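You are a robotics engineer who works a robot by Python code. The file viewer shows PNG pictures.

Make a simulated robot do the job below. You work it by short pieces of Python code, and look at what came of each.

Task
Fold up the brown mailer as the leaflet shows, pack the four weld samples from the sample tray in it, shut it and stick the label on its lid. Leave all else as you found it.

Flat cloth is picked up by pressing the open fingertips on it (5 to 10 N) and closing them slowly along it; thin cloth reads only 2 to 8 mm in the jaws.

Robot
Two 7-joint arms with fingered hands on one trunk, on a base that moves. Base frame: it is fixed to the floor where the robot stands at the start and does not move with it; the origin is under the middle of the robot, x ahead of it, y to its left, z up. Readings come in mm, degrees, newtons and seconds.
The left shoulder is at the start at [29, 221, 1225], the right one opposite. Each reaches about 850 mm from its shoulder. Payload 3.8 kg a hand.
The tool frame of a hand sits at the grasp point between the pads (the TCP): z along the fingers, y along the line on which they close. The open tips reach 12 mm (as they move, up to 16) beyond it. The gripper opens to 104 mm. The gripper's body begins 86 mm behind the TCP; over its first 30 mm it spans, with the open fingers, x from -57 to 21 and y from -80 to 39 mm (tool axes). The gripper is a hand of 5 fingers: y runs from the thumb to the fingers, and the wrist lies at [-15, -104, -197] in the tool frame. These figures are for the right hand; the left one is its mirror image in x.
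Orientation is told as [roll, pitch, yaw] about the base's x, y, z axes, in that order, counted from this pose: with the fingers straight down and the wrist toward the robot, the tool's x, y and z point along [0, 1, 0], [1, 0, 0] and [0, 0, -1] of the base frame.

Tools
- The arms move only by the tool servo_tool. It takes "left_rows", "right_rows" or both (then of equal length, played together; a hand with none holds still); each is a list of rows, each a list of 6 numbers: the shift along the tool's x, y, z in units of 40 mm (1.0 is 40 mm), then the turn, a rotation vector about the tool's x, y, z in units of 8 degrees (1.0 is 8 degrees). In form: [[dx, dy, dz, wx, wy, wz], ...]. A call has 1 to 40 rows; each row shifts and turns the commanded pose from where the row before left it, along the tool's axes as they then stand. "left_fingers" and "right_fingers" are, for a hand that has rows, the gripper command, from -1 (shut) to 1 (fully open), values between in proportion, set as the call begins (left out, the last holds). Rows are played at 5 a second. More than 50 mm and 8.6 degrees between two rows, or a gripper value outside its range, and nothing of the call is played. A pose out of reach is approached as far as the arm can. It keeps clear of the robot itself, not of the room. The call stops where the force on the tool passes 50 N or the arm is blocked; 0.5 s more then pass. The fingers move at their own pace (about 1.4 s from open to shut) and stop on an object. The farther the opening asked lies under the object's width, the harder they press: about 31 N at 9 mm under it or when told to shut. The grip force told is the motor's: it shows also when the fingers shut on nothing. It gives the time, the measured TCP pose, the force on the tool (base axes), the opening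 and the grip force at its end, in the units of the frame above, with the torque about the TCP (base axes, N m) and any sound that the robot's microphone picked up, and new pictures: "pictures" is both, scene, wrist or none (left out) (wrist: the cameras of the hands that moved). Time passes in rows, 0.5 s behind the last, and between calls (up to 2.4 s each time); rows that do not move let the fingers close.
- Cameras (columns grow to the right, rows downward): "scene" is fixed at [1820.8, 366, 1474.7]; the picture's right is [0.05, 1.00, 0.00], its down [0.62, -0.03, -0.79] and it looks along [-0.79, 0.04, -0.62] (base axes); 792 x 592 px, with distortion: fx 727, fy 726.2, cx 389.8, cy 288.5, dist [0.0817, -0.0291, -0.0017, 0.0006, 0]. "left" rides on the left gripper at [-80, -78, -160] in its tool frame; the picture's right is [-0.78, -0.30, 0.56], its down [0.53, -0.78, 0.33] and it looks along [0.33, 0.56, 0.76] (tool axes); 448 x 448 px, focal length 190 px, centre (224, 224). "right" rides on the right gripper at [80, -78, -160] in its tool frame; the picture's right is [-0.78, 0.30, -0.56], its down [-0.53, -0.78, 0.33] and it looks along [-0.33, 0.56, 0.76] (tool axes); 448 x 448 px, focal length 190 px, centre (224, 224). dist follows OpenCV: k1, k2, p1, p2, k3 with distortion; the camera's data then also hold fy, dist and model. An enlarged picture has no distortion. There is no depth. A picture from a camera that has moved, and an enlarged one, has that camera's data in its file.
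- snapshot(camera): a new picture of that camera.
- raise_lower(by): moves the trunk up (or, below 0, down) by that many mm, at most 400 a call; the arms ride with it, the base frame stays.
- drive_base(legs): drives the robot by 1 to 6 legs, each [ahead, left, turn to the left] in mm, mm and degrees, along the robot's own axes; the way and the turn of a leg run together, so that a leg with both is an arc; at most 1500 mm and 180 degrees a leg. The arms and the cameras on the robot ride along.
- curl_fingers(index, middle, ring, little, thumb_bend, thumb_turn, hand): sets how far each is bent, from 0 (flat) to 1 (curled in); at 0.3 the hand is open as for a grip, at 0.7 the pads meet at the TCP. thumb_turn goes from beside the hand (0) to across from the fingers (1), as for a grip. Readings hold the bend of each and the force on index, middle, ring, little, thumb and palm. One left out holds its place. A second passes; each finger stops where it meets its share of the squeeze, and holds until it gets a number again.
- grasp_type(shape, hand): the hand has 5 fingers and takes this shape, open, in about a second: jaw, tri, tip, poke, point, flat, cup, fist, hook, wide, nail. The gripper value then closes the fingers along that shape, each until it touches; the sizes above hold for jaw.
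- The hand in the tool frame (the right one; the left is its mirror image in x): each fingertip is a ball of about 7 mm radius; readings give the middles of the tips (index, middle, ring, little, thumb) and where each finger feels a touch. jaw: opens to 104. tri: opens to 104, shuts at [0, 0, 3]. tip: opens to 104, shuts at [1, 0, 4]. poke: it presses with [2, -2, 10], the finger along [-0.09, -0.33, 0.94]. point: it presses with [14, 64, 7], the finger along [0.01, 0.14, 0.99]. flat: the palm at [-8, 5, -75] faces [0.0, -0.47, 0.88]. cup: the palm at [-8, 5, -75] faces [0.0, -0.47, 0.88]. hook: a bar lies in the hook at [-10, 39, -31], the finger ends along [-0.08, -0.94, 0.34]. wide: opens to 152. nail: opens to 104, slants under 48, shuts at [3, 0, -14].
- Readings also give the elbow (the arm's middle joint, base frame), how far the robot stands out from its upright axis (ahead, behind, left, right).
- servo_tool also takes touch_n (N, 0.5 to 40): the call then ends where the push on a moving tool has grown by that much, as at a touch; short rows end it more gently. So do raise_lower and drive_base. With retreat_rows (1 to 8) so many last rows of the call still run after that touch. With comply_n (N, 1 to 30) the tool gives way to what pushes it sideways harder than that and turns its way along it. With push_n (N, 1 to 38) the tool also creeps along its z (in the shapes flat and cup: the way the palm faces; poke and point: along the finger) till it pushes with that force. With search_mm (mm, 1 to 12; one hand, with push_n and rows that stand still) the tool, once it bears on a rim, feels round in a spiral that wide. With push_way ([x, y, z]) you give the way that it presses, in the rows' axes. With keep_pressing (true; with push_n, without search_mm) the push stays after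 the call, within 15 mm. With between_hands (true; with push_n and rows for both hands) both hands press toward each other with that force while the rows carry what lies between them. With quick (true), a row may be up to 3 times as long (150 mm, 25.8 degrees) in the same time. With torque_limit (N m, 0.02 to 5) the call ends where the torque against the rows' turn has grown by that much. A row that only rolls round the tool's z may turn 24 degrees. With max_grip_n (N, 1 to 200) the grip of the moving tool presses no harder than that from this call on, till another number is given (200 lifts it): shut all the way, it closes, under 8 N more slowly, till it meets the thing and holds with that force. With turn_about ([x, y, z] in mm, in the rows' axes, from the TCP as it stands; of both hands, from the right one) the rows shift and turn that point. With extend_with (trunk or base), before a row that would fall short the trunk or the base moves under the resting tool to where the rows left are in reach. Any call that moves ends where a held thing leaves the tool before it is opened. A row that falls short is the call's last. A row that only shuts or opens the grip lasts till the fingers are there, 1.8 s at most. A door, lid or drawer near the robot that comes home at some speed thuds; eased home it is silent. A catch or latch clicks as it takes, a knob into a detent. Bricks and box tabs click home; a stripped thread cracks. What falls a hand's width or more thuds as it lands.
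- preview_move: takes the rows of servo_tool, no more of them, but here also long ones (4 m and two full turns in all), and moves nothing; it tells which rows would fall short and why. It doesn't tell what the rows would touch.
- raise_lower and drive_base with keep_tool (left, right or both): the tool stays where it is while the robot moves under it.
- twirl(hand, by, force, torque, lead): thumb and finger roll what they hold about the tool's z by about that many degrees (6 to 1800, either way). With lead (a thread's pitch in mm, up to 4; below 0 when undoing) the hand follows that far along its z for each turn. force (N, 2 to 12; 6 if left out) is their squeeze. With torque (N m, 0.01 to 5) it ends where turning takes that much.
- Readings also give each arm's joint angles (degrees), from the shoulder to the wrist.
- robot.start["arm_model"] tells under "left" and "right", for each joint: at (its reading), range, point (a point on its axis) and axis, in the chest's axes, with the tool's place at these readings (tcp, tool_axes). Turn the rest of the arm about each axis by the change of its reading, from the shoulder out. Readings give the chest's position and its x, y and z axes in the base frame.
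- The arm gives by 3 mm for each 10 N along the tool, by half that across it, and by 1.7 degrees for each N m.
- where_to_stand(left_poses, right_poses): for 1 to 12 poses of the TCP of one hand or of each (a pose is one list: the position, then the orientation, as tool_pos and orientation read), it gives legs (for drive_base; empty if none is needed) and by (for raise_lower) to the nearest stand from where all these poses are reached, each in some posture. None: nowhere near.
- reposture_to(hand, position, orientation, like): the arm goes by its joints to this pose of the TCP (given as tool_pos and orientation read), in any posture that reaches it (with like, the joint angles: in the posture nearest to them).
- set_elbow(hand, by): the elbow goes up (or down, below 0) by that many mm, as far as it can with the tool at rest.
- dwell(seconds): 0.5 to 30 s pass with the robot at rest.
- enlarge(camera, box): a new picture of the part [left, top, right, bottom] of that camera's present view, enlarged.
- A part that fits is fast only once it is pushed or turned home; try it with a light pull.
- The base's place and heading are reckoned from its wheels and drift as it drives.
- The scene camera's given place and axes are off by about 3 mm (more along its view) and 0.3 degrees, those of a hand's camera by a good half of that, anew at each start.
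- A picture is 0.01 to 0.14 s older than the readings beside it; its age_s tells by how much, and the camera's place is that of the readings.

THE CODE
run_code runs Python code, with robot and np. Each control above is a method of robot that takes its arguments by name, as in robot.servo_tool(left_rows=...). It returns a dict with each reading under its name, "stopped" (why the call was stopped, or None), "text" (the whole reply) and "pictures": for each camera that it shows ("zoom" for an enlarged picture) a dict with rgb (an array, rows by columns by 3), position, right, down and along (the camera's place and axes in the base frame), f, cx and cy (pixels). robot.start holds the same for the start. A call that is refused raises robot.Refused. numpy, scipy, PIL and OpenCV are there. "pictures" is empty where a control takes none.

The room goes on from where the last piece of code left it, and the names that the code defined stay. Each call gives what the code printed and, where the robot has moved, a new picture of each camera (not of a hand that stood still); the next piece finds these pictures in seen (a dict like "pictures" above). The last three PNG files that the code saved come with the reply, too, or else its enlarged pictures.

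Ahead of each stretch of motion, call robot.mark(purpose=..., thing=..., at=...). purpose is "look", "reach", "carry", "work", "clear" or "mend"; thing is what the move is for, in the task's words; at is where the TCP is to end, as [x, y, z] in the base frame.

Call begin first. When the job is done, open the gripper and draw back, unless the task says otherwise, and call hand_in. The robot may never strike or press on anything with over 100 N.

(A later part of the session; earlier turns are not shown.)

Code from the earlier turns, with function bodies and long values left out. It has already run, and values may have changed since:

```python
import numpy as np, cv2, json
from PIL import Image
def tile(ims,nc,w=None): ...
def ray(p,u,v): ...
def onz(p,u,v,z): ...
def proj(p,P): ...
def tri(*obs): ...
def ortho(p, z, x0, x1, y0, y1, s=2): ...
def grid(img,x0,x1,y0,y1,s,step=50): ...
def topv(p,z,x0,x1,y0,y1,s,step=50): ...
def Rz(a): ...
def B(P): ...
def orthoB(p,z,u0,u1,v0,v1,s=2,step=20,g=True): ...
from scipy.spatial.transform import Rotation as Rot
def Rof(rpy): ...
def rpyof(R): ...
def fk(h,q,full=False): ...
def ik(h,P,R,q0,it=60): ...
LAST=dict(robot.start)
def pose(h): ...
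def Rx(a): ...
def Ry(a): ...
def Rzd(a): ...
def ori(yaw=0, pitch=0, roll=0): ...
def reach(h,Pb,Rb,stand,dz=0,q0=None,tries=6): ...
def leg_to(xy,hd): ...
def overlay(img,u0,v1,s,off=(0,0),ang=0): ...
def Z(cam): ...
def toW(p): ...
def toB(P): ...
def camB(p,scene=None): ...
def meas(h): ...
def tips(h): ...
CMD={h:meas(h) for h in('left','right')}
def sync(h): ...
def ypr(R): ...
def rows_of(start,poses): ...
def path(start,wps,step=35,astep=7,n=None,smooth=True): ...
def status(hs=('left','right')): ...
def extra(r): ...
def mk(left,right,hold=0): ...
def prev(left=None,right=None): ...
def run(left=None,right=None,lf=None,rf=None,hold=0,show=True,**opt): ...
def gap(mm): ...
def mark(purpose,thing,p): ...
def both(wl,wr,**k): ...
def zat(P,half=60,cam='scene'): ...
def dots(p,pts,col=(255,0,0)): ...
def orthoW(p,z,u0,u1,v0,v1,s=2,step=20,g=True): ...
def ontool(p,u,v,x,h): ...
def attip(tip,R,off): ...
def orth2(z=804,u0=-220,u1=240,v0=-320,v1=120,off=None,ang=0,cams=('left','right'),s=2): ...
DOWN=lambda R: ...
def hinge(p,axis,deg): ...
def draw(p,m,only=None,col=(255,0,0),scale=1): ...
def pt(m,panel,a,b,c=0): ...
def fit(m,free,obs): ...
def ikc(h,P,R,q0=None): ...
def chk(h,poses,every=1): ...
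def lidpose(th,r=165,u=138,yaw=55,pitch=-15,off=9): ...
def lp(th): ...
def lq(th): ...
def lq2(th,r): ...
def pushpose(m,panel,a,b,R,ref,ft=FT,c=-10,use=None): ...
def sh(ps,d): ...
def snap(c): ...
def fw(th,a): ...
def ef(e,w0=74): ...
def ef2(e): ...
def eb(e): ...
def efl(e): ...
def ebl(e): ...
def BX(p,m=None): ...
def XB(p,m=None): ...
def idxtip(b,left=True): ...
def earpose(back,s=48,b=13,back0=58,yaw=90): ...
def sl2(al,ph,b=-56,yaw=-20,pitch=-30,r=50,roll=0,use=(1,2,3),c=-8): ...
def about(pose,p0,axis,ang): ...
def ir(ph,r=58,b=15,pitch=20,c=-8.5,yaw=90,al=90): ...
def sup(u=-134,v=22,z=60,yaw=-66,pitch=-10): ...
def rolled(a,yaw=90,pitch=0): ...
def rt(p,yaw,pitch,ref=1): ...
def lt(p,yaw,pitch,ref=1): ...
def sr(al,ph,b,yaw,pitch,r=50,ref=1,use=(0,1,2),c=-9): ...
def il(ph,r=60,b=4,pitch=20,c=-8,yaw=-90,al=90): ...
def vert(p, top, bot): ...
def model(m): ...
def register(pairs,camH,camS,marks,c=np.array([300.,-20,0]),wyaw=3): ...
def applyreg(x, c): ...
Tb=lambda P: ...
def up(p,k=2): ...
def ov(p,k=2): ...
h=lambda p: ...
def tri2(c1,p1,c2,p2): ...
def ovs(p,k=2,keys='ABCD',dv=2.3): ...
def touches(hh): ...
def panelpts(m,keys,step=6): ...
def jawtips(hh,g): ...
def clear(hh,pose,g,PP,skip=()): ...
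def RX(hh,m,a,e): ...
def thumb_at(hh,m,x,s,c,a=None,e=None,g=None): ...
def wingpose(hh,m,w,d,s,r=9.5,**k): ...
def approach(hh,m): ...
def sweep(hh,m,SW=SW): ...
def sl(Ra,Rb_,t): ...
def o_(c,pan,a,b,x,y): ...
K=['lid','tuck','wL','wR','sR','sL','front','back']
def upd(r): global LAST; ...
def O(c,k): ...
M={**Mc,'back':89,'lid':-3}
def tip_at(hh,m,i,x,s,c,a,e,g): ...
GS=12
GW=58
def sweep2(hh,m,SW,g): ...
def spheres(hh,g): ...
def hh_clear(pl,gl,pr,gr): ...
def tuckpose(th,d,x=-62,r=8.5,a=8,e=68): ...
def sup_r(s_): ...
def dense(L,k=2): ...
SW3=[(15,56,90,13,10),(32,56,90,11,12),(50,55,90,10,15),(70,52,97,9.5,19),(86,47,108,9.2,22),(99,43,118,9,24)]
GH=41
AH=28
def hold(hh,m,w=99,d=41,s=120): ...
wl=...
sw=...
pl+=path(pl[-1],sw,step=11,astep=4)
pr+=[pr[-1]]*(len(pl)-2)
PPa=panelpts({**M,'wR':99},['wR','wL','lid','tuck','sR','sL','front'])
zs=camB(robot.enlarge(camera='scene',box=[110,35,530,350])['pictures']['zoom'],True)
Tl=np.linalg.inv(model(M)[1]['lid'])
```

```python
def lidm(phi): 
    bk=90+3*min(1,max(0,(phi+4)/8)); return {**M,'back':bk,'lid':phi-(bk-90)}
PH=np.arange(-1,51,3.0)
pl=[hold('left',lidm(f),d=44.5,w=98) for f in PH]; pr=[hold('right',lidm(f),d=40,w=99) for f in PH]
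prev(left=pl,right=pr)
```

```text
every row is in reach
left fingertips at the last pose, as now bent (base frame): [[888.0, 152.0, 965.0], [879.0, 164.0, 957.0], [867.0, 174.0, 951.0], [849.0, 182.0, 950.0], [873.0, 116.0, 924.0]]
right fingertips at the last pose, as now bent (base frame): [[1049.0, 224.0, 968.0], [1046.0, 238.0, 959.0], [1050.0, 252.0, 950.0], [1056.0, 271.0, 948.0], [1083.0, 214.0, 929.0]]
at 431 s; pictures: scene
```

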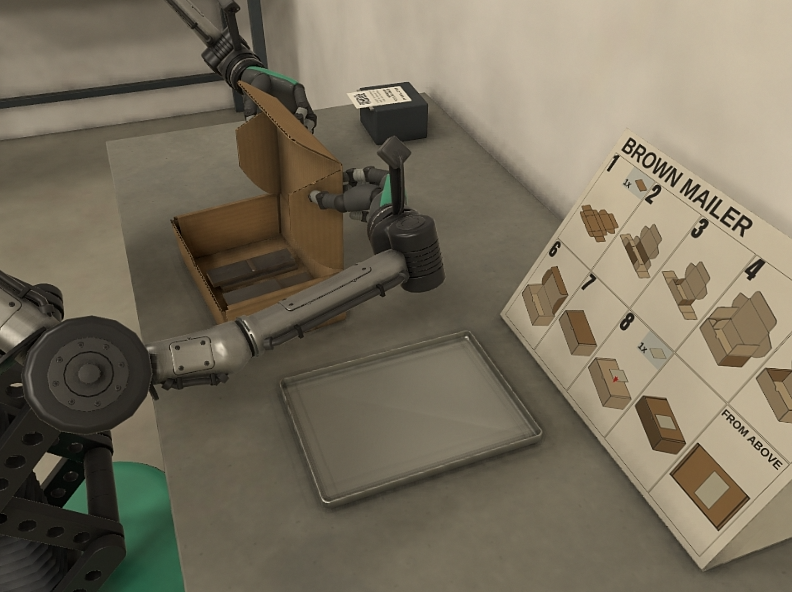

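```python
chk('left',pl,4)
mark('work','mailer lid',pr[-1][0])
r=run(left=pl[:10],right=pr[:10],hold=2)
print(touches('left'),touches('right'))
Mx=lidm(PH[9])
Image.fromarray(draw(snap('left'),Mx,only=K,scale=2)).save('l.png'); Image.fromarray(draw(snap('right'),Mx,only=K,scale=2)).save('r.png')
zs=camB(robot.enlarge(camera='scene',box=[110,65,490,350])['pictures']['zoom'],True); Image.fromarray(draw(zs,Mx,only=K,scale=1.4)).save('z.png')
```

```text
0 [  17.    3. 1003.] [-63. 138.  20.  93.  53.  55. 116.] 0.0 0.0 [-274. -226. 1289.]
4 [ 20. -25. 997.] [-61. 134.  19. 101.  56.  52.  97.] 0.2 0.0 [-291. -242. 1289.]
8 [ 23. -48. 986.] [-61. 130.  17. 106.  59.  52.  79.] 0.2 0.0 [-301. -253. 1284.]
12 [ 25. -68. 971.] [-63. 130.  16. 109.  63.  55.  60.] 0.0 0.0 [-305. -255. 1276.]
16 [ 27. -84. 951.] [-64. 140.   7. 110.  74.  68.  39.] 0.4 0.1 [-272. -223. 1283.]
17 [ 27. -88. 946.] [-64. 145.   4. 110.  79.  74.  33.] 5.7 0.7 [-252. -208. 1288.]
  >> None | left_mean force: [-1.35, -0.05, 0.81] | left_touch: [[-6.3, 23.3, 6.2], -, -, -, [-0.5, -24.8, 8.2]] | right_mean force: [1.47, 1.54, 0.89] | right_touch: [[7.4, 20.5, 6.7], -, -, -, [1.4, -22.6, 8.6]] | left joints allow a turn about the tool's z of: [20.0, -60.0] | right joints allow a turn about the tool's z of: [200.0, -80.0]
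left tcp [ 22.8 -49.9 982.7] ypr [-24.3 -22.8 -61.9] cmd-err [-0.4  3.   0.1] F [-1.7  0.3  1. ] gap 42.4 ff [1.0, 0.0, 0.0, 0.1, 2.0, 0.0] elbow [-313. -262. 1272.] q [-65. 126.  22. 106.  55.  50.  76.]
    idx [ 38.3 -30.3 996.4] mid [ 33.2 -21.4 983. ] ring [ 26.4 -12.2 971.6] thumb [ 15.1 -74.4 970.4]
right tcp [231.6 -24.3 986.1] ypr [ 37.  -22.8  62.1] cmd-err [0.  0.8 1.6] F [ 2.3  1.5 -0.1] gap 37.0 ff [0.8, 0.0, 0.1, 0.0, 2.1, 0.1] elbow [ 525. -339. 1004.] q [ 18.  36. -16.  92. 119. -68. -25.]
    idx [ 212.1   -9.6 1000.1] mid [216.   -1.3 984.8] ring [224.4   5.8 972.2] thumb [243.6 -45.8 975. ]
[array([ 38.9, -34.7, 994.2]), None, None, None, array([ 20.7, -72.6, 969.9])] [array([213.5, -15.9, 997.2]), None, None, None, array([236.9, -45.1, 974.8])]
at 434 s; pictures: scene, right, left, l.png, r.png, z.png
```

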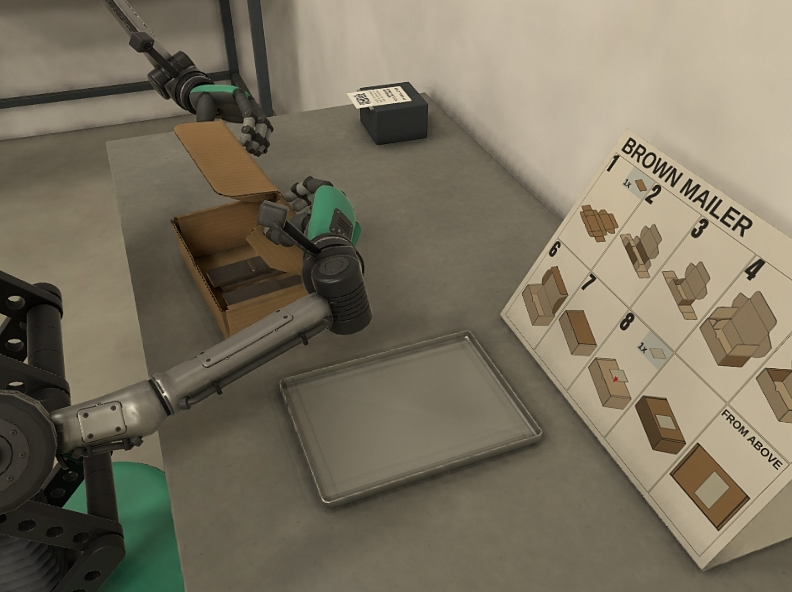

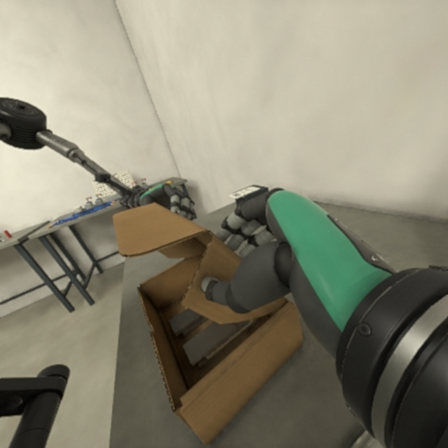

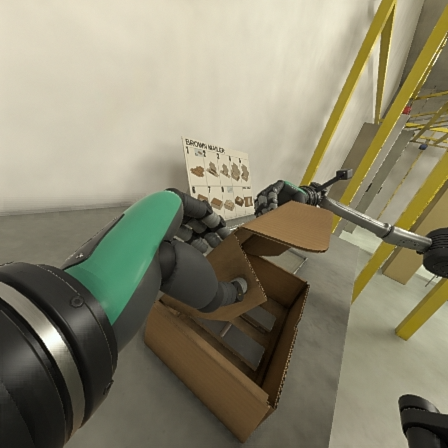

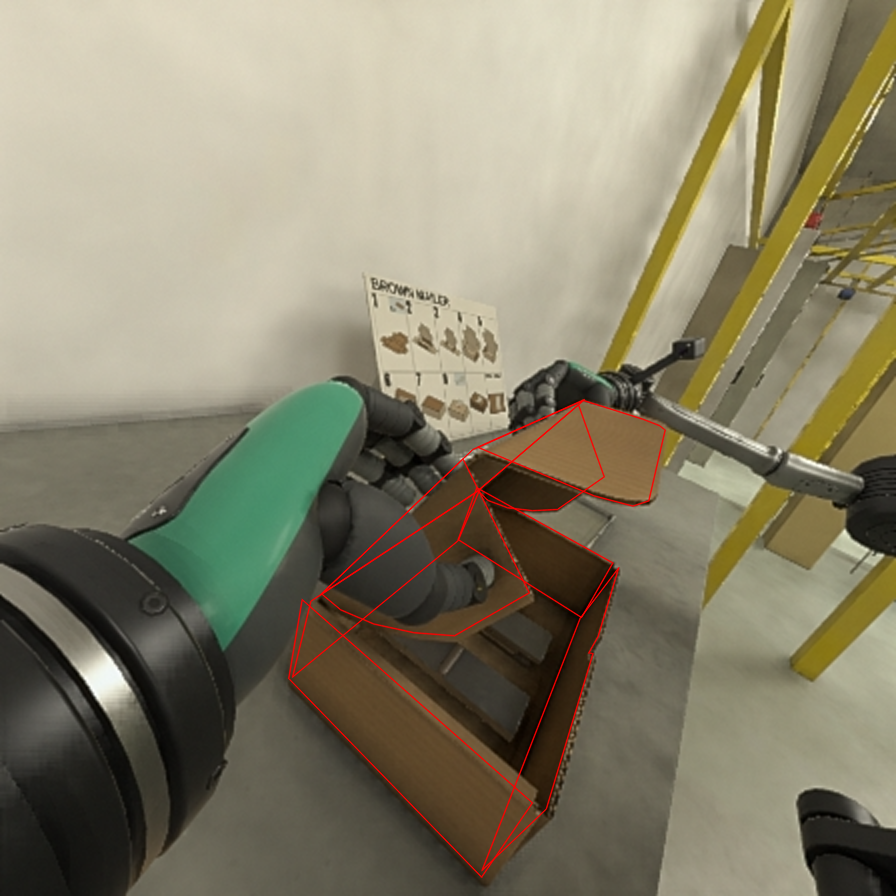

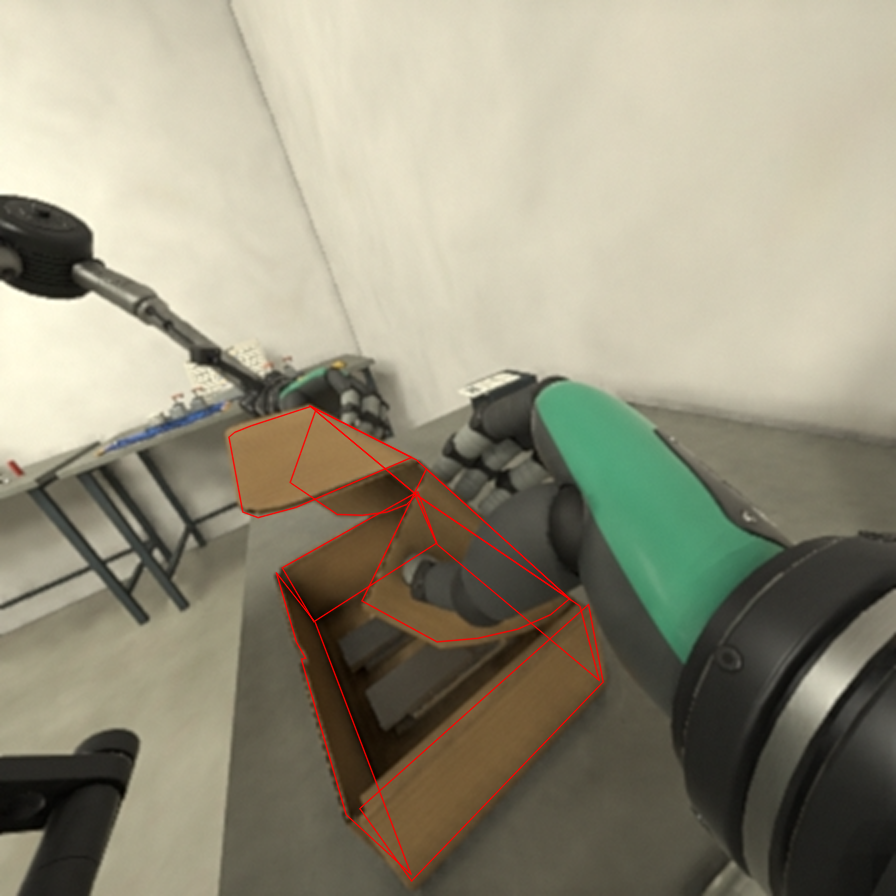

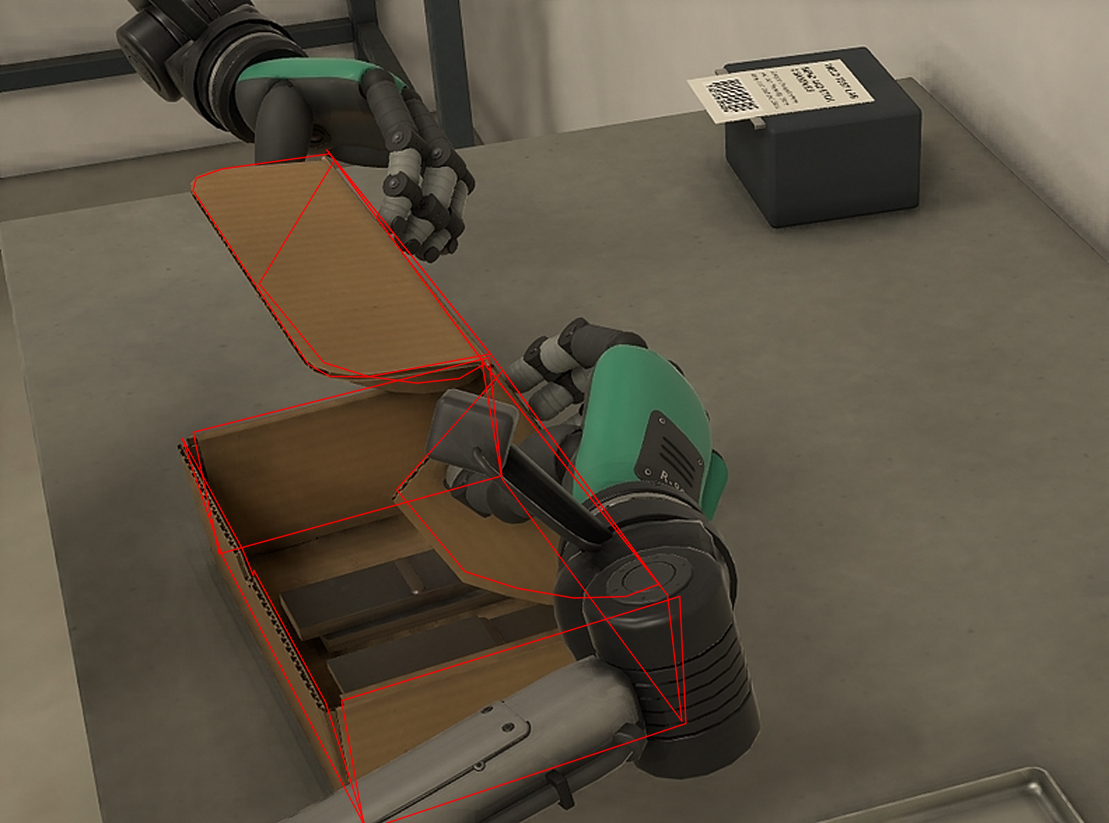

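```python
r=prev(left=pl[10:],right=pr[10:])
if r['text'].startswith('every row'):
    r=run(left=pl[10:],right=pr[10:],hold=2)
    print(touches('left'),touches('right'))
    Mx=lidm(PH[-1])
    Image.fromarray(draw(snap('left'),Mx,only=K,scale=2)).save('l.png'); Image.fromarray(draw(snap('right'),Mx,only=K,scale=2)).save('r.png')
    zs=camB(robot.enlarge(camera='scene',box=[110,85,470,355])['pictures']['zoom'],True); Image.fromarray(draw(zs,Mx,only=K,scale=1.4)).save('z.png')
```

```text
every row is in reach
left fingertips at the last pose, as now bent (base frame): [[887.0, 153.0, 966.0], [879.0, 164.0, 957.0], [867.0, 174.0, 951.0], [849.0, 182.0, 950.0], [873.0, 116.0, 924.0]]
right fingertips at the last pose, as now bent (base frame): [[1048.0, 224.0, 968.0], [1046.0, 238.0, 959.0], [1050.0, 252.0, 950.0], [1056.0, 271.0, 948.0], [1083.0, 213.0, 930.0]]
  >> None | left_mean force: [-1.93, -0.54, 0.62] | left_touch: [[-7.4, 22.3, 6.2], -, -, -, [-2.2, -24.0, 8.2]] | right_mean force: [2.57, 1.36, 0.53] | right_touch: [[7.4, 19.7, 5.6], -, -, -, [1.0, -22.5, 8.3]] | left joints allow a turn about the tool's z of: [0.0, -100.0] | right joints allow a turn about the tool's z of: [210.0, -130.0]
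left tcp [ 27.1 -84.9 945.9] ypr [-32.9 -42.6 -45.8] cmd-err [-0.   2.8  0.1] F [-1.6 -0.2  0.7] gap 40.4 ff [1.6, 0.0, 0.0, 0.0, 1.8, 0.0] elbow [-274. -225. 1278.] q [-67. 138.   9. 108.  74.  68.  35.]
    idx [ 43.4 -73.1 965.5] mid [ 37.6 -58.8 957.3] ring [ 30.4 -45.9 950.8] thumb [  19.  -102.3  925.8]
right tcp [236.1 -61.7 949.5] ypr [ 46.  -42.7  45.6] cmd-err [ 0.5 -0.7  0.3] F [2.6 0.8 0.5] gap 37.0 ff [0.7, 0.0, 0.0, 0.1, 2.2, 0.0] elbow [ 512. -391.  980.] q [  5.  33.  -9.  97. 121. -69. -55.]
    idx [218.8 -54.7 967.4] mid [220.7 -40.3 958.4] ring [228.7 -28.5 949.4] thumb [247.4 -76.8 930.1]
[array([ 43.7, -76.9, 961.7]), None, None, None, array([  25.2, -101.4,  926.6])] [array([220. , -58.9, 963.9]), None, None, None, array([240.9, -75.6, 930.5])]
at 436 s; pictures: scene, right, left, l.png, r.png, z.png
```

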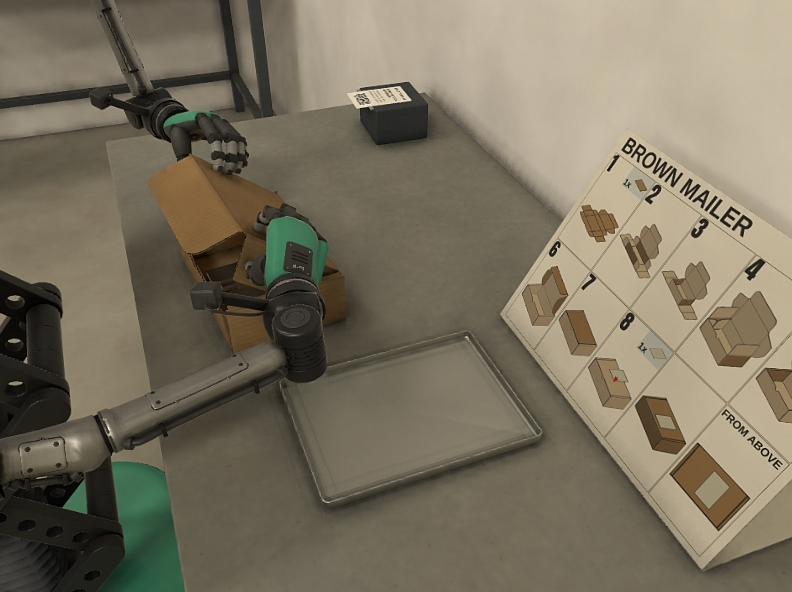

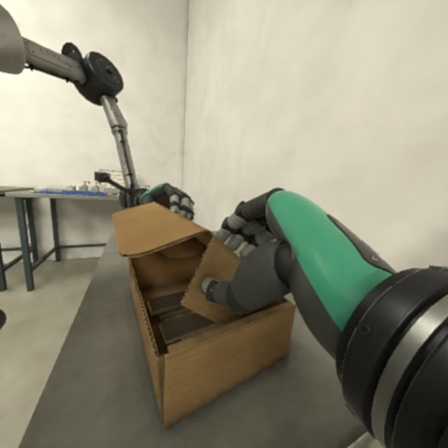

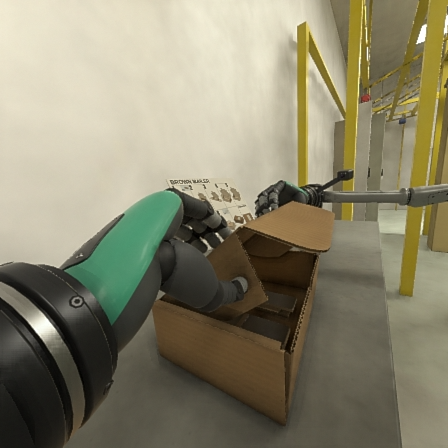

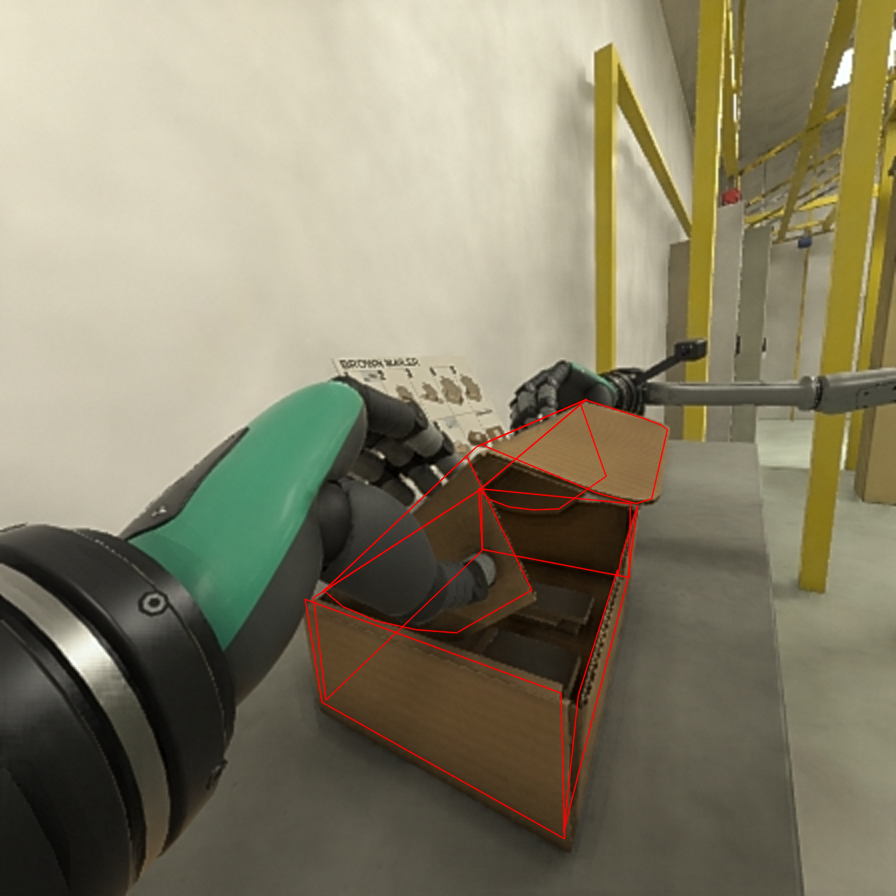

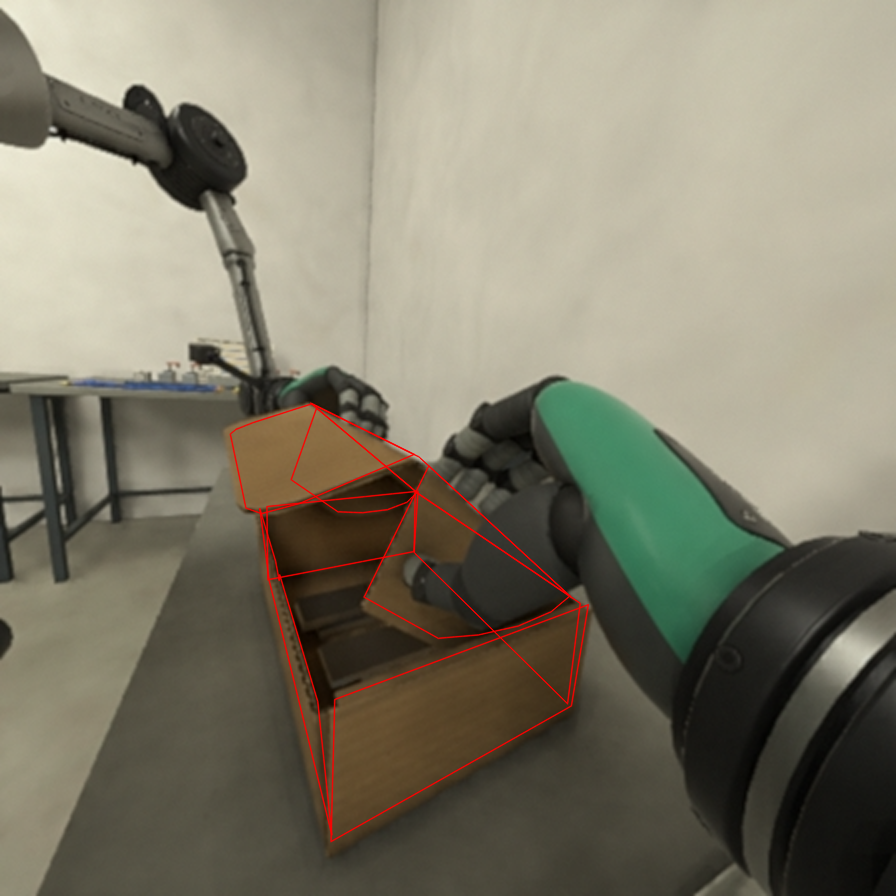

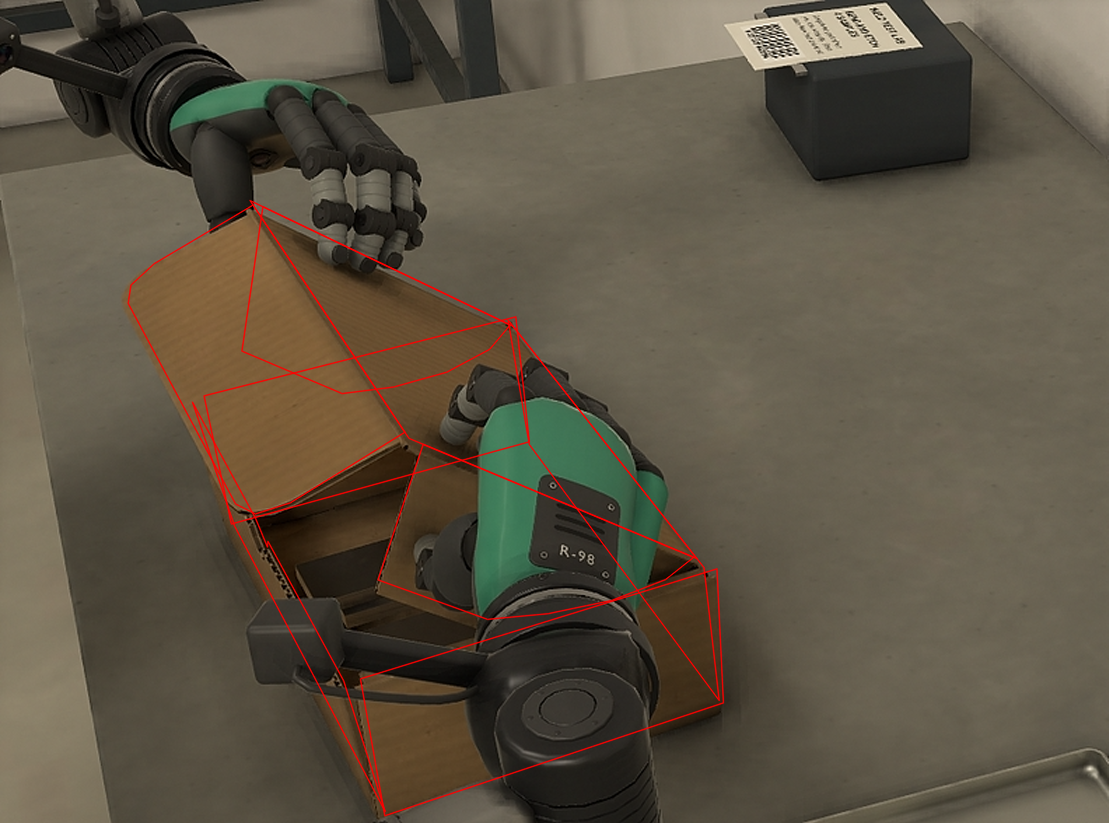

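```python
M={**M,'back':93.5,'lid':47.5,'tuck':61,'wL':90,'wR':90}
GT=50
from scipy.optimize import brentq
def RT(m,beta,e=68):
    b_=np.radians(beta); e=np.radians(e)
    y_=np.array([0,-np.cos(b_),-np.sin(b_)]); n_=np.array([0,-np.sin(b_),np.cos(b_)])
    z_=np.cos(e)*np.array([-1,0,0])+np.sin(e)*n_
    return model(m)[1]['lid'][:3,:3]@np.c_[np.cross(y_,z_),y_,z_]
def rthumb(m,x,s,c,beta,e=68): return attip(pt(m,'lid',x,160+s,c),RT(m,beta,e),jawtips('right',GT)[4])
def fing_c(m,pose):
    Tl=np.linalg.inv(model(m)[1]['lid']); T=pose[0]+jawtips('right',GT)[:4]@pose[1].T
    return (T@Tl[:3,:3].T+Tl[:3,3])-[0,160,0]
def tk(m,th,d,x=10,r=9.5,beta=None,cf=-8.5):
    t=np.radians(th); s,c=158+d*np.cos(t)+r*np.sin(t),d*np.sin(t)-r*np.cos(t)
    if beta is None: beta=brentq(lambda b_: fing_c(m,rthumb(m,x,s,c,b_))[:,2].max()-cf,5,85)
    return rthumb(m,x,s,c,beta),beta
pe,be=tk(M,108,41); print(be,fing_c(M,pe).round(1))
R0_=CMD['right'][1]
wA=[thumb_at('right',M,136,135,34,a=AH,g=GT),attip(pt(M,'lid',138,160+192,8),sl(R0_,RT(M,be),0.3),jawtips('right',GT)[4]),attip(pt(M,'lid',85,160+212,5),sl(R0_,RT(M,be),0.75),jawtips('right',GT)[4]),rthumb(M,15,203,22,be)]
wB=[tk(M,th,d,beta=be)[0] for th,d in [(62,45),(78,42),(93,40)]]+[pe]
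pA=path(CMD['right'],wA,step=26,astep=7); pB=path(pA[-1],wB,step=9)
PPa=panelpts(M,['wR','wL','lid','tuck','sR','front'],step=4)
print(len(pA),[clear('right',p_,GT,PPa) for p_ in pA]); print([hh_clear(CMD['left'],GH,p_,GT) for p_ in pA+pB]); print([fing_c(M,p_)[:,2].max().round() for p_ in pB])
def lm(phi): return {**M,'lid':phi-3.5}
DS=[(55,108,39),(60,108,36),(65,108,33),(70,106,29),(75,103,24)]
pD=[tk(lm(f),th,d)[0] for f,th,d in DS]
for (f,th,d),p_ in zip(DS,pD): print(f,ypr(p_[1]).round(),clear('right',p_,GT,panelpts(M,['front','sR'],step=3)),fing_c(lm(f),p_)[1].round(),BX(pt({**lm(f),'tuck':th},'tuck',0,390)).round())
prev(right=pA+pB+pD); chk('right',pA+pB+pD,3)
```

```text
54.43670918889635 [[  4.4 117.3 -13.7]
 [ 19.8 111.6  -9.2]
 [ 36.  108.8  -8.5]
 [ 55.5 111.9 -13.7]]
12 [(np.float64(12.0), 16), (np.float64(16.0), 16), (np.float64(21.0), 16), (np.float64(28.0), 16), (np.float64(31.0), 16), (np.float64(30.0), 16), (np.float64(31.0), 16), (np.float64(33.0), 16), (np.float64(36.0), 16), (np.float64(34.0), 16), (np.float64(28.0), 16), (np.float64(19.0), 16)]
[177, 183, 189, 194, 194, 189, 180, 169, 157, 141, 119, 94, 89, 84, 81, 80, 79, 78, 78]
[np.float64(-23.0), np.float64(-18.0), np.float64(-14.0), np.float64(-12.0), np.float64(-10.0), np.float64(-10.0), np.float64(-8.0)]
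55 [  7. -17.  22.] (np.float64(50.0), 16) [ 20. 110.  -9.] [  0. -74. 101.]
60 [  7. -19.  22.] (np.float64(39.0), 16) [ 20. 108.  -9.] [ -0. -76.  87.]
65 [  7. -21.  22.] (np.float64(28.0), 16) [ 20. 107. -10.] [  0. -76.  74.]
70 [  7. -22.  22.] (np.float64(18.0), 16) [ 20. 106. -10.] [  0. -77.  61.]
75 [  7. -22.  22.] (np.float64(9.0), 16) [ 20. 105. -10.] [  0. -79.  48.]
right hand would fall short: row 8, 9, 10, 11, 12 (row 8: joint 4 at its end (1 is at the shoulder); short by 4.0 mm and 2.0 degrees; another posture of the arm reaches the last pose; with extend_with the robot looks for a place from which the rows are in reach)
right fingertips at the last pose, as now bent (base frame): [[978.0, 174.0, 922.0], [992.0, 182.0, 916.0], [1008.0, 186.0, 913.0], [1026.0, 194.0, 918.0], [1003.0, 133.0, 902.0]]
0 [253. -65. 963.] [  4.  34.  -6.  99. 122. -70. -54.] 0.0 0.0 [ 521. -395.  985.]
3 [ 261.  -86. 1015.] [-11.  49.   3. 123. 116. -48. -34.] 0.0 0.0 [ 582. -446. 1036.]
6 [ 241.  -95. 1024.] [-26.  80.   7. 140.  79. -13.  20.] 0.1 0.0 [ 649. -421. 1173.]
7 [ 228.  -98. 1025.] [-15.  77.  -3. 142.  47. -22.  52.] 28.4 2.9 [ 645. -416. 1157.]
8 [ 214. -101. 1026.] [ -7.  67. -10. 142.  38. -38.  56.] 63.0 6.8 [ 628. -417. 1108.]
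9 [ 197. -104. 1022.] [  0.  58. -19. 142.  29. -52.  58.] 80.7 9.3 [ 604. -407. 1065.]
10 [ 176. -107. 1014.] [  7.  48. -30. 142.  18. -65.  60.] 78.9 9.6 [ 566. -389. 1023.]
11 [ 152. -110. 1004.] [ 12.  37. -40. 142.   6. -77.  61.] 57.6 7.4 [ 521. -369.  991.]
12 [ 149. -109.  996.] [ 11.  37. -41. 142.   4. -76.  61.] 49.7 6.4 [ 519. -372.  989.]
13 [ 147. -108.  989.] [ 11.  37. -42. 142.   3. -74.  61.] 41.3 5.2 [ 518. -375.  987.]
14 [ 146. -106.  982.] [ 10.  37. -42. 142.   2. -73.  61.] 32.8 4.1 [ 518. -377.  986.]
15 [ 146. -101.  975.] [ 10.  36. -42. 142.   2. -71.  61.] 21.6 2.7 [ 517. -378.  986.]
16 [145. -96. 969.] [ 10.  36. -42. 142.   2. -70.  61.] 10.1 1.2 [ 516. -377.  986.]
18 [144. -85. 958.] [ 10.  36. -43. 140.   2. -68.  61.] 0.2 0.0 [ 515. -376.  985.]
21 [145. -97. 932.] [  2.  39. -45. 140. -10. -57.  64.] 0.0 0.0 [ 527. -410.  987.]
23 [ 146. -103.  914.] [ -1.  39. -45. 138. -15. -53.  66.] 0.0 0.0 [ 529. -424.  989.]
at 436 s; pictures: scene
```

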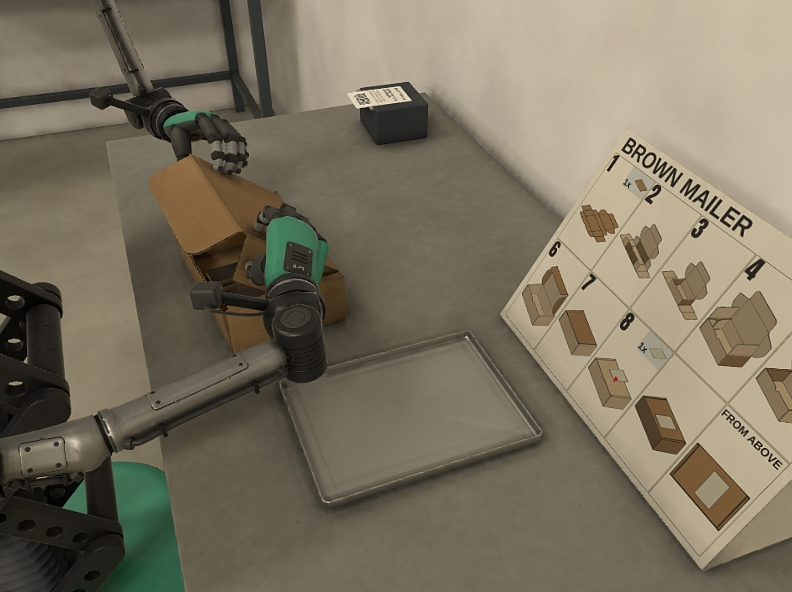

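```python
def RT(m,beta,e,yw):
    b_=np.radians(beta); e=np.radians(e)
    y_=np.array([0,-np.cos(b_),-np.sin(b_)]); n_=np.array([0,-np.sin(b_),np.cos(b_)])
    z_=np.cos(e)*np.array([-1,0,0])+np.sin(e)*n_
    return Rzd(yw)@model(m)[1]['lid'][:3,:3]@np.c_[np.cross(y_,z_),y_,z_]
CF=dict(e=40,yw=25,g=56,x=35)
def rthumb(m,x,s,c,beta): return attip(pt(m,'lid',x,160+s,c),RT(m,beta,CF['e'],CF['yw']),jawtips('right',CF['g'])[4])
def fing_c(m,pose):
    Tl=np.linalg.inv(model(m)[1]['lid']); T=pose[0]+jawtips('right',CF['g'])[:4]@pose[1].T
    return (T@Tl[:3,:3].T+Tl[:3,3])-[0,160,0]
def tk(m,th,d,r=9.5,beta=None,cf=-8.5):
    t=np.radians(th); s,c=158+d*np.cos(t)+r*np.sin(t),d*np.sin(t)-r*np.cos(t); x=CF['x']
    if beta is None: beta=brentq(lambda b_: fing_c(m,rthumb(m,x,s,c,b_))[:,2].max()-cf,5,88)
    return rthumb(m,x,s,c,beta),beta
SH=np.array([363,-435,1225.])
def wd(p): return int(np.linalg.norm(p[0]+p[1]@np.array([-15,-104,-197.])-SH))
print([wd(p_) for p_ in pA+pB+pD])
for e,yw,g in [(68,45,80),(60,40,72),(50,30,64),(40,25,60),(30,20,58),(25,10,56),(45,40,76)]:
    CF.update(e=e,yw=yw,g=g)
    try:
        pe,be=tk(M,108,41); p0=rthumb(M,35,203,22,be); p75=tk(lm(75),103,24)[0]
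        PPt=panelpts({**M,'tuck':108},['lid','tuck','wR'],step=3)
        print((e,yw,g),round(be),fing_c(M,pe).round().tolist(),'wd',wd(p0),wd(pe),wd(p75),'clear',clear('right',pe,g,PPt,skip=(0,4,8,12,16)),'rot',np.degrees(Rot.from_matrix(R0_.T@pe[1]).magnitude()).round())
    except Exception as ex: print(e,yw,g,ex)
```

```text
[451, 419, 382, 349, 323, 296, 271, 248, 231, 221, 221, 230, 234, 239, 244, 251, 258, 265, 272, 271, 272, 274, 277, 281]
(68, 45, 80) 45 [[-37.0, 113.0, -8.0], [-26.0, 100.0, -10.0], [-16.0, 88.0, -16.0], [-3.0, 80.0, -30.0]] wd 332 367 360 clear (np.float64(6.0), 18) rot 42.0
(60, 40, 72) 47 [[-25.0, 114.0, -10.0], [-15.0, 100.0, -8.0], [-4.0, 89.0, -12.0], [10.0, 79.0, -23.0]] wd 335 372 367 clear (np.float64(3.0), 18) rot 38.0
(50, 30, 64) 48 [[-9.0, 113.0, -13.0], [1.0, 100.0, -8.0], [13.0, 89.0, -9.0], [29.0, 79.0, -16.0]] wd 327 367 368 clear (np.float64(5.0), 18) rot 36.0
(40, 25, 60) 53 [[0.0, 118.0, -16.0], [8.0, 104.0, -10.0], [19.0, 92.0, -8.0], [35.0, 80.0, -13.0]] wd 331 374 385 clear (np.float64(-2.0), 19) rot 32.0
(30, 20, 58) 56 [[8.0, 121.0, -20.0], [14.0, 106.0, -12.0], [23.0, 93.0, -8.0], [39.0, 81.0, -10.0]] wd 341 386 408 clear (np.float64(-4.0), 19) rot 31.0
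(25, 10, 56) 58 [[21.0, 122.0, -22.0], [26.0, 108.0, -14.0], [35.0, 95.0, -9.0], [52.0, 84.0, -9.0]] wd 325 373 402 clear (np.float64(-5.0), 20) rot 34.0
(45, 40, 76) 46 [[-27.0, 112.0, -13.0], [-19.0, 98.0, -9.0], [-10.0, 84.0, -8.0], [4.0, 71.0, -16.0]] wd 372 412 412 clear (np.float64(-11.0), 18) rot 35.0
at 436 s; pictures: none, as the robot has not moved
```

```python
CF.update(e=60,yw=30,g=63,x=38); GT=63
pe,be=tk(M,108,41); print(be,fing_c(M,pe).round(1))
R0_=CMD['right'][1]; tt=jawtips('right',GT)[4]
wA=[thumb_at('right',M,140,132,40,a=AH,g=GT),attip(pt(M,'lid',142,160+188,12),sl(R0_,pe[1],0.3),tt),attip(pt(M,'lid',100,160+208,8),sl(R0_,pe[1],0.75),tt),rthumb(M,45,202,22,be)]
wB=[tk(M,th,d,beta=be)[0] for th,d in [(62,45),(78,42),(93,40)]]+[pe]
pA=path(CMD['right'],wA,step=24,astep=7); pB=path(pA[-1],wB,step=9)
print(len(pA),[int(clear('right',p_,GT,PPa)[0]) for p_ in pA]); print([hh_clear(CMD['left'],GH,p_,GT) for p_ in pA+pB]); print([int(fing_c(M,p_)[:,2].max()) for p_ in pB])
pD=[tk(lm(f),th,d)[0] for f,th,d in DS]
for (f,th,d),p_ in zip(DS,pD): print(f,ypr(p_[1]).round(),clear('right',p_,GT,panelpts(M,['front','sR'],step=3)),clear('right',p_,GT,panelpts({**lm(f),'tuck':th},['lid','tuck'],step=3),skip=(0,4,8,12,16)))
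r=prev(right=pA+pB+pD); print([wd(p_) for p_ in pA+pB+pD])
if r['text'].startswith('every row'):
    mark('work','mailer lid front flap',pe[0])
    r=run(right=pA+pB,rf=gap(GT),hold=2)
    print(touches('left'),touches('right'),LAST['left_finger forces'])
    Mx={**M,'tuck':108}
    Image.fromarray(draw(snap('left'),Mx,only=K,scale=2)).save('l.png'); Image.fromarray(draw(snap('right'),Mx,only=K,scale=2)).save('r.png')
    zs=camB(robot.enlarge(camera='scene',box=[110,105,450,360])['pictures']['zoom'],True); Image.fromarray(draw(zs,Mx,only=K,scale=1.4)).save('z.png')
```

```text
47.48504339161889 [[ -5.7 112.8 -10.7]
 [  6.  100.7  -8.5]
 [ 18.7  90.5 -10.7]
 [ 35.1  83.3 -20.6]]
10 [16, 19, 24, 29, 29, 27, 30, 31, 26, 19]
[175, 178, 183, 185, 177, 162, 145, 128, 107, 84, 78, 73, 70, 69, 68, 68, 69]
[-23, -18, -13, -11, -10, -9, -8]
55 [ 37. -10.  30.] (np.float64(50.0), 16) (np.float64(10.0), 18)
60 [ 37. -12.  30.] (np.float64(39.0), 16) (np.float64(8.0), 18)
65 [ 37. -14.  30.] (np.float64(28.0), 16) (np.float64(7.0), 18)
70 [ 37. -16.  30.] (np.float64(18.0), 16) (np.float64(8.0), 18)
75 [ 37. -17.  30.] (np.float64(9.0), 16) (np.float64(8.0), 17)
every row is in reach
right fingertips at the last pose, as now bent (base frame): [[978.0, 170.0, 921.0], [985.0, 184.0, 913.0], [996.0, 195.0, 908.0], [1007.0, 211.0, 910.0], [1021.0, 146.0, 904.0]]
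[454, 431, 401, 378, 357, 337, 321, 312, 307, 306, 309, 312, 316, 323, 330, 337, 344, 341, 339, 339, 339, 340]
  >> None | left_mean force: [-1.71, -0.18, 0.35] | left_touch: [[-5.8, 22.0, 6.0], -, -, -, [-0.7, -23.7, 8.1]] | right_mean force: [1.16, -2.62, 2.17] | right_touch: [-, [-13.5, 37.3, 11.2], -, -, [-3.0, -36.1, 4.8]] | right joints allow a turn about the tool's z of: [140.0, -190.0]
right tcp [151.5 -82.4 955.8] ypr [36.1 -8.3 30.1] cmd-err [-0.3 -1.   0.8] F [ 0.3 -2.9  1.9] gap 61.9 ff [0.1, 0.8, 0.0, 0.1, 4.0, 0.1] elbow [ 555. -334. 1028.] q [ 23.  46. -36. 125.  64. -54.  22.]
    idx [123.4 -56.2 960.3] mid [133.9 -45.5 952.1] ring [146.5 -36.8 947.4] thumb [ 172.5 -115.9  948.2]
[array([ 42.5, -77.4, 961.7]), None, None, None, array([  24.4, -101.5,  926.9])] [None, array([133.3, -47.1, 944.9]), None, None, array([ 172.2, -110.5,  945. ])] [1.3, 0.0, 0.0, 0.0, 1.6, 0.0]
at 441 s; pictures: scene, right, l.png, r.png, z.png
```

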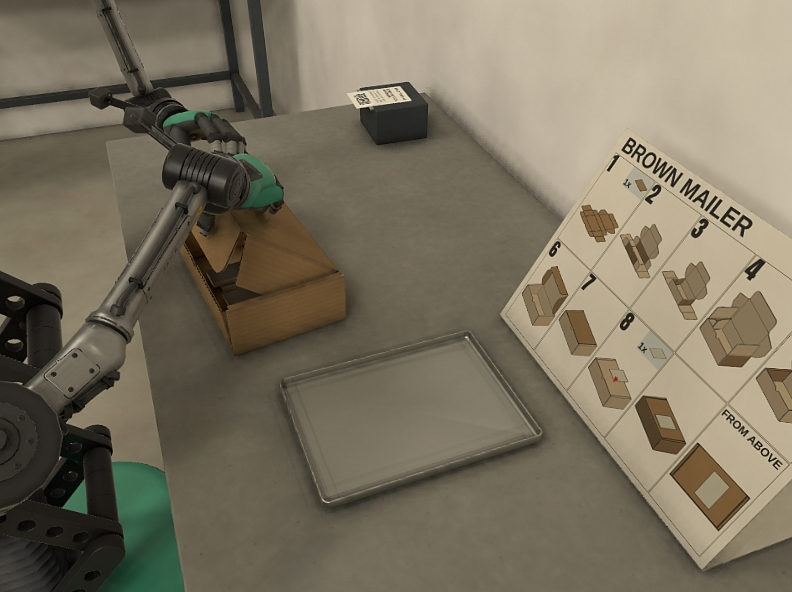

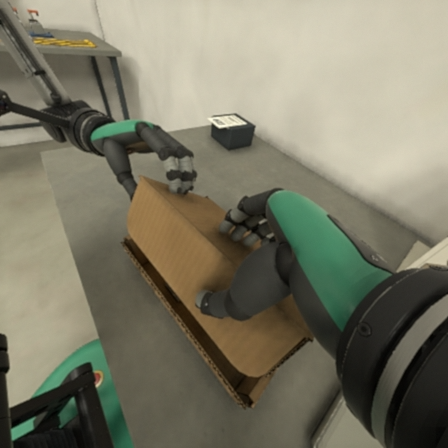

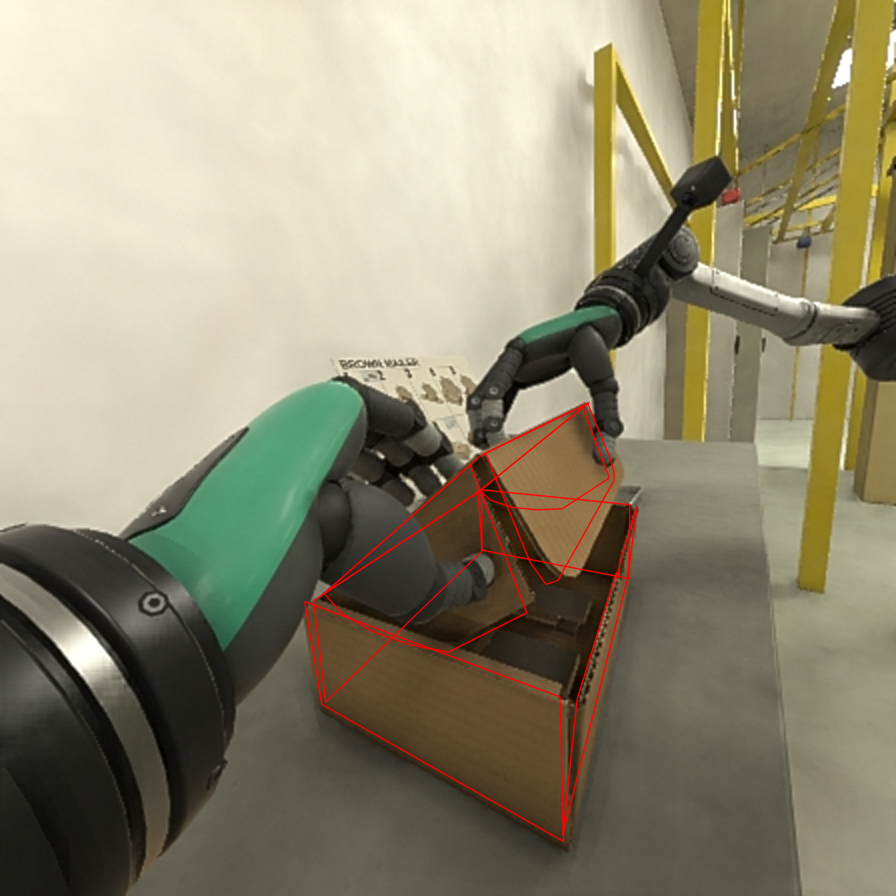

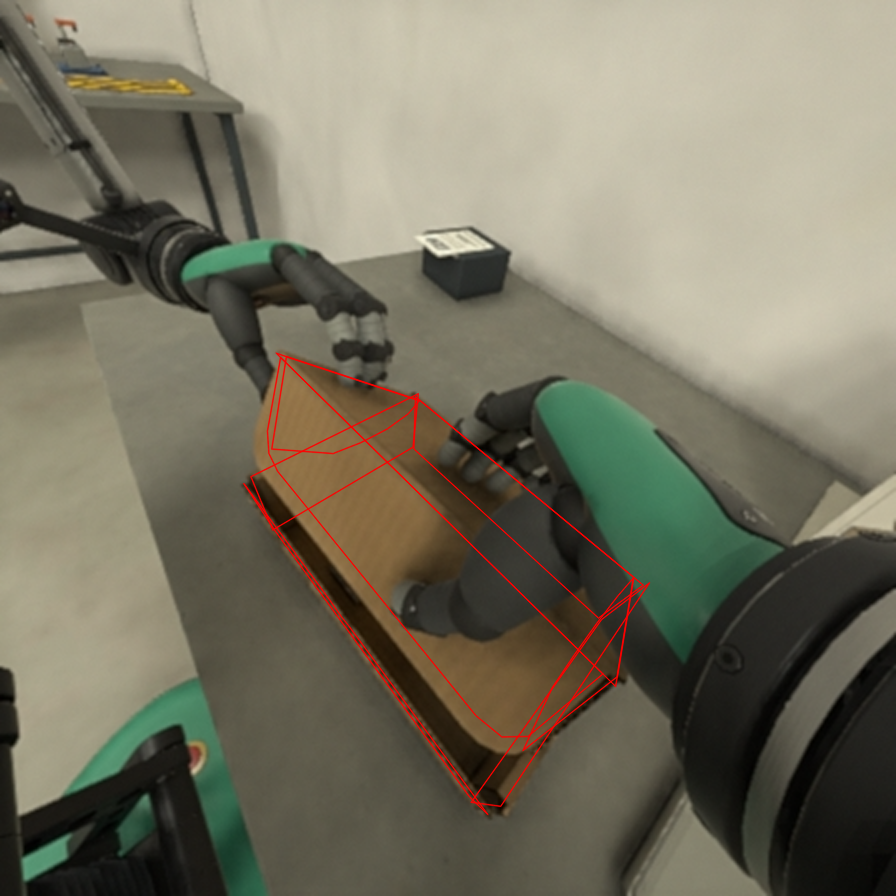

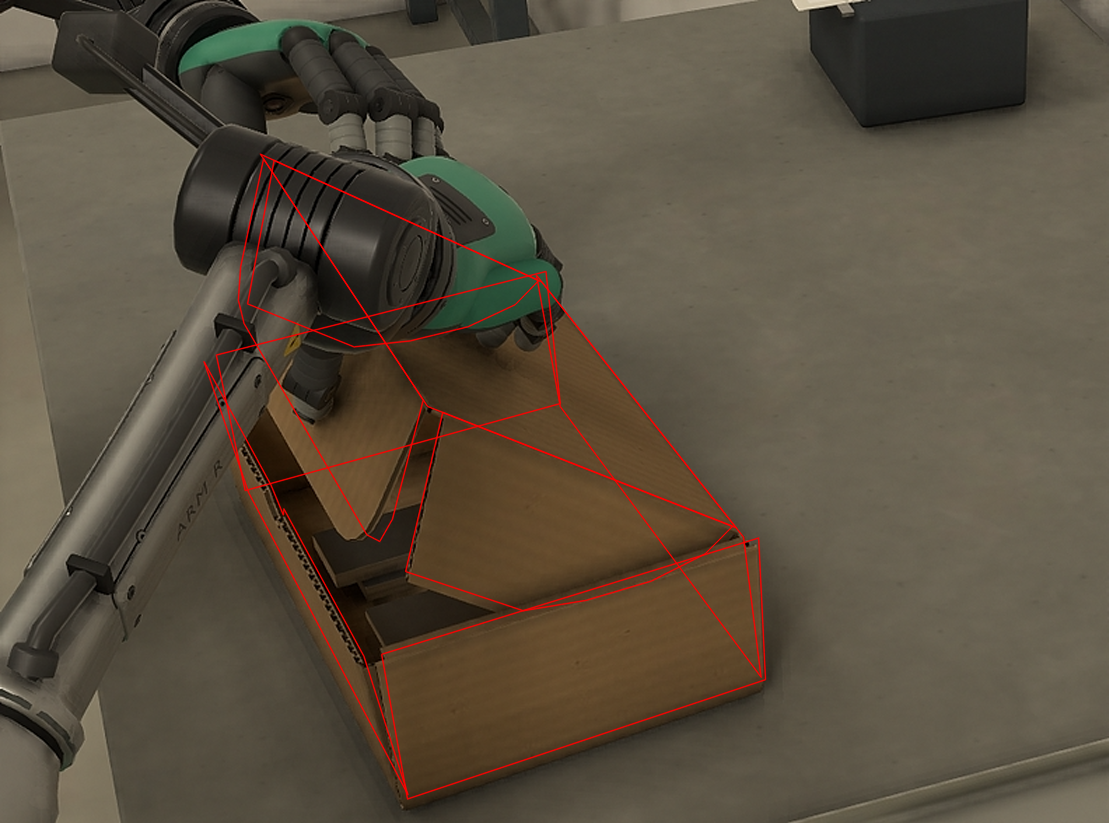

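```python
zs=camB(robot.enlarge(camera='scene',box=[325,62,457,161])['pictures']['zoom'],True); Image.fromarray(zs['rgb']).save('z.png')
zr=camB(robot.enlarge(camera='right',box=[195,92,270,167])['pictures']['zoom'],False); Image.fromarray(cv2.resize(zr['rgb'],None,fx=2,fy=2,interpolation=cv2.INTER_CUBIC)).save('r.png')
zq=camB(robot.enlarge(camera='scene',box=[570,330,792,540])['pictures']['zoom'],True); Image.fromarray(zq['rgb']).save('l.png')
```

```text
at 441 s; pictures: z.png, r.png, l.png
```

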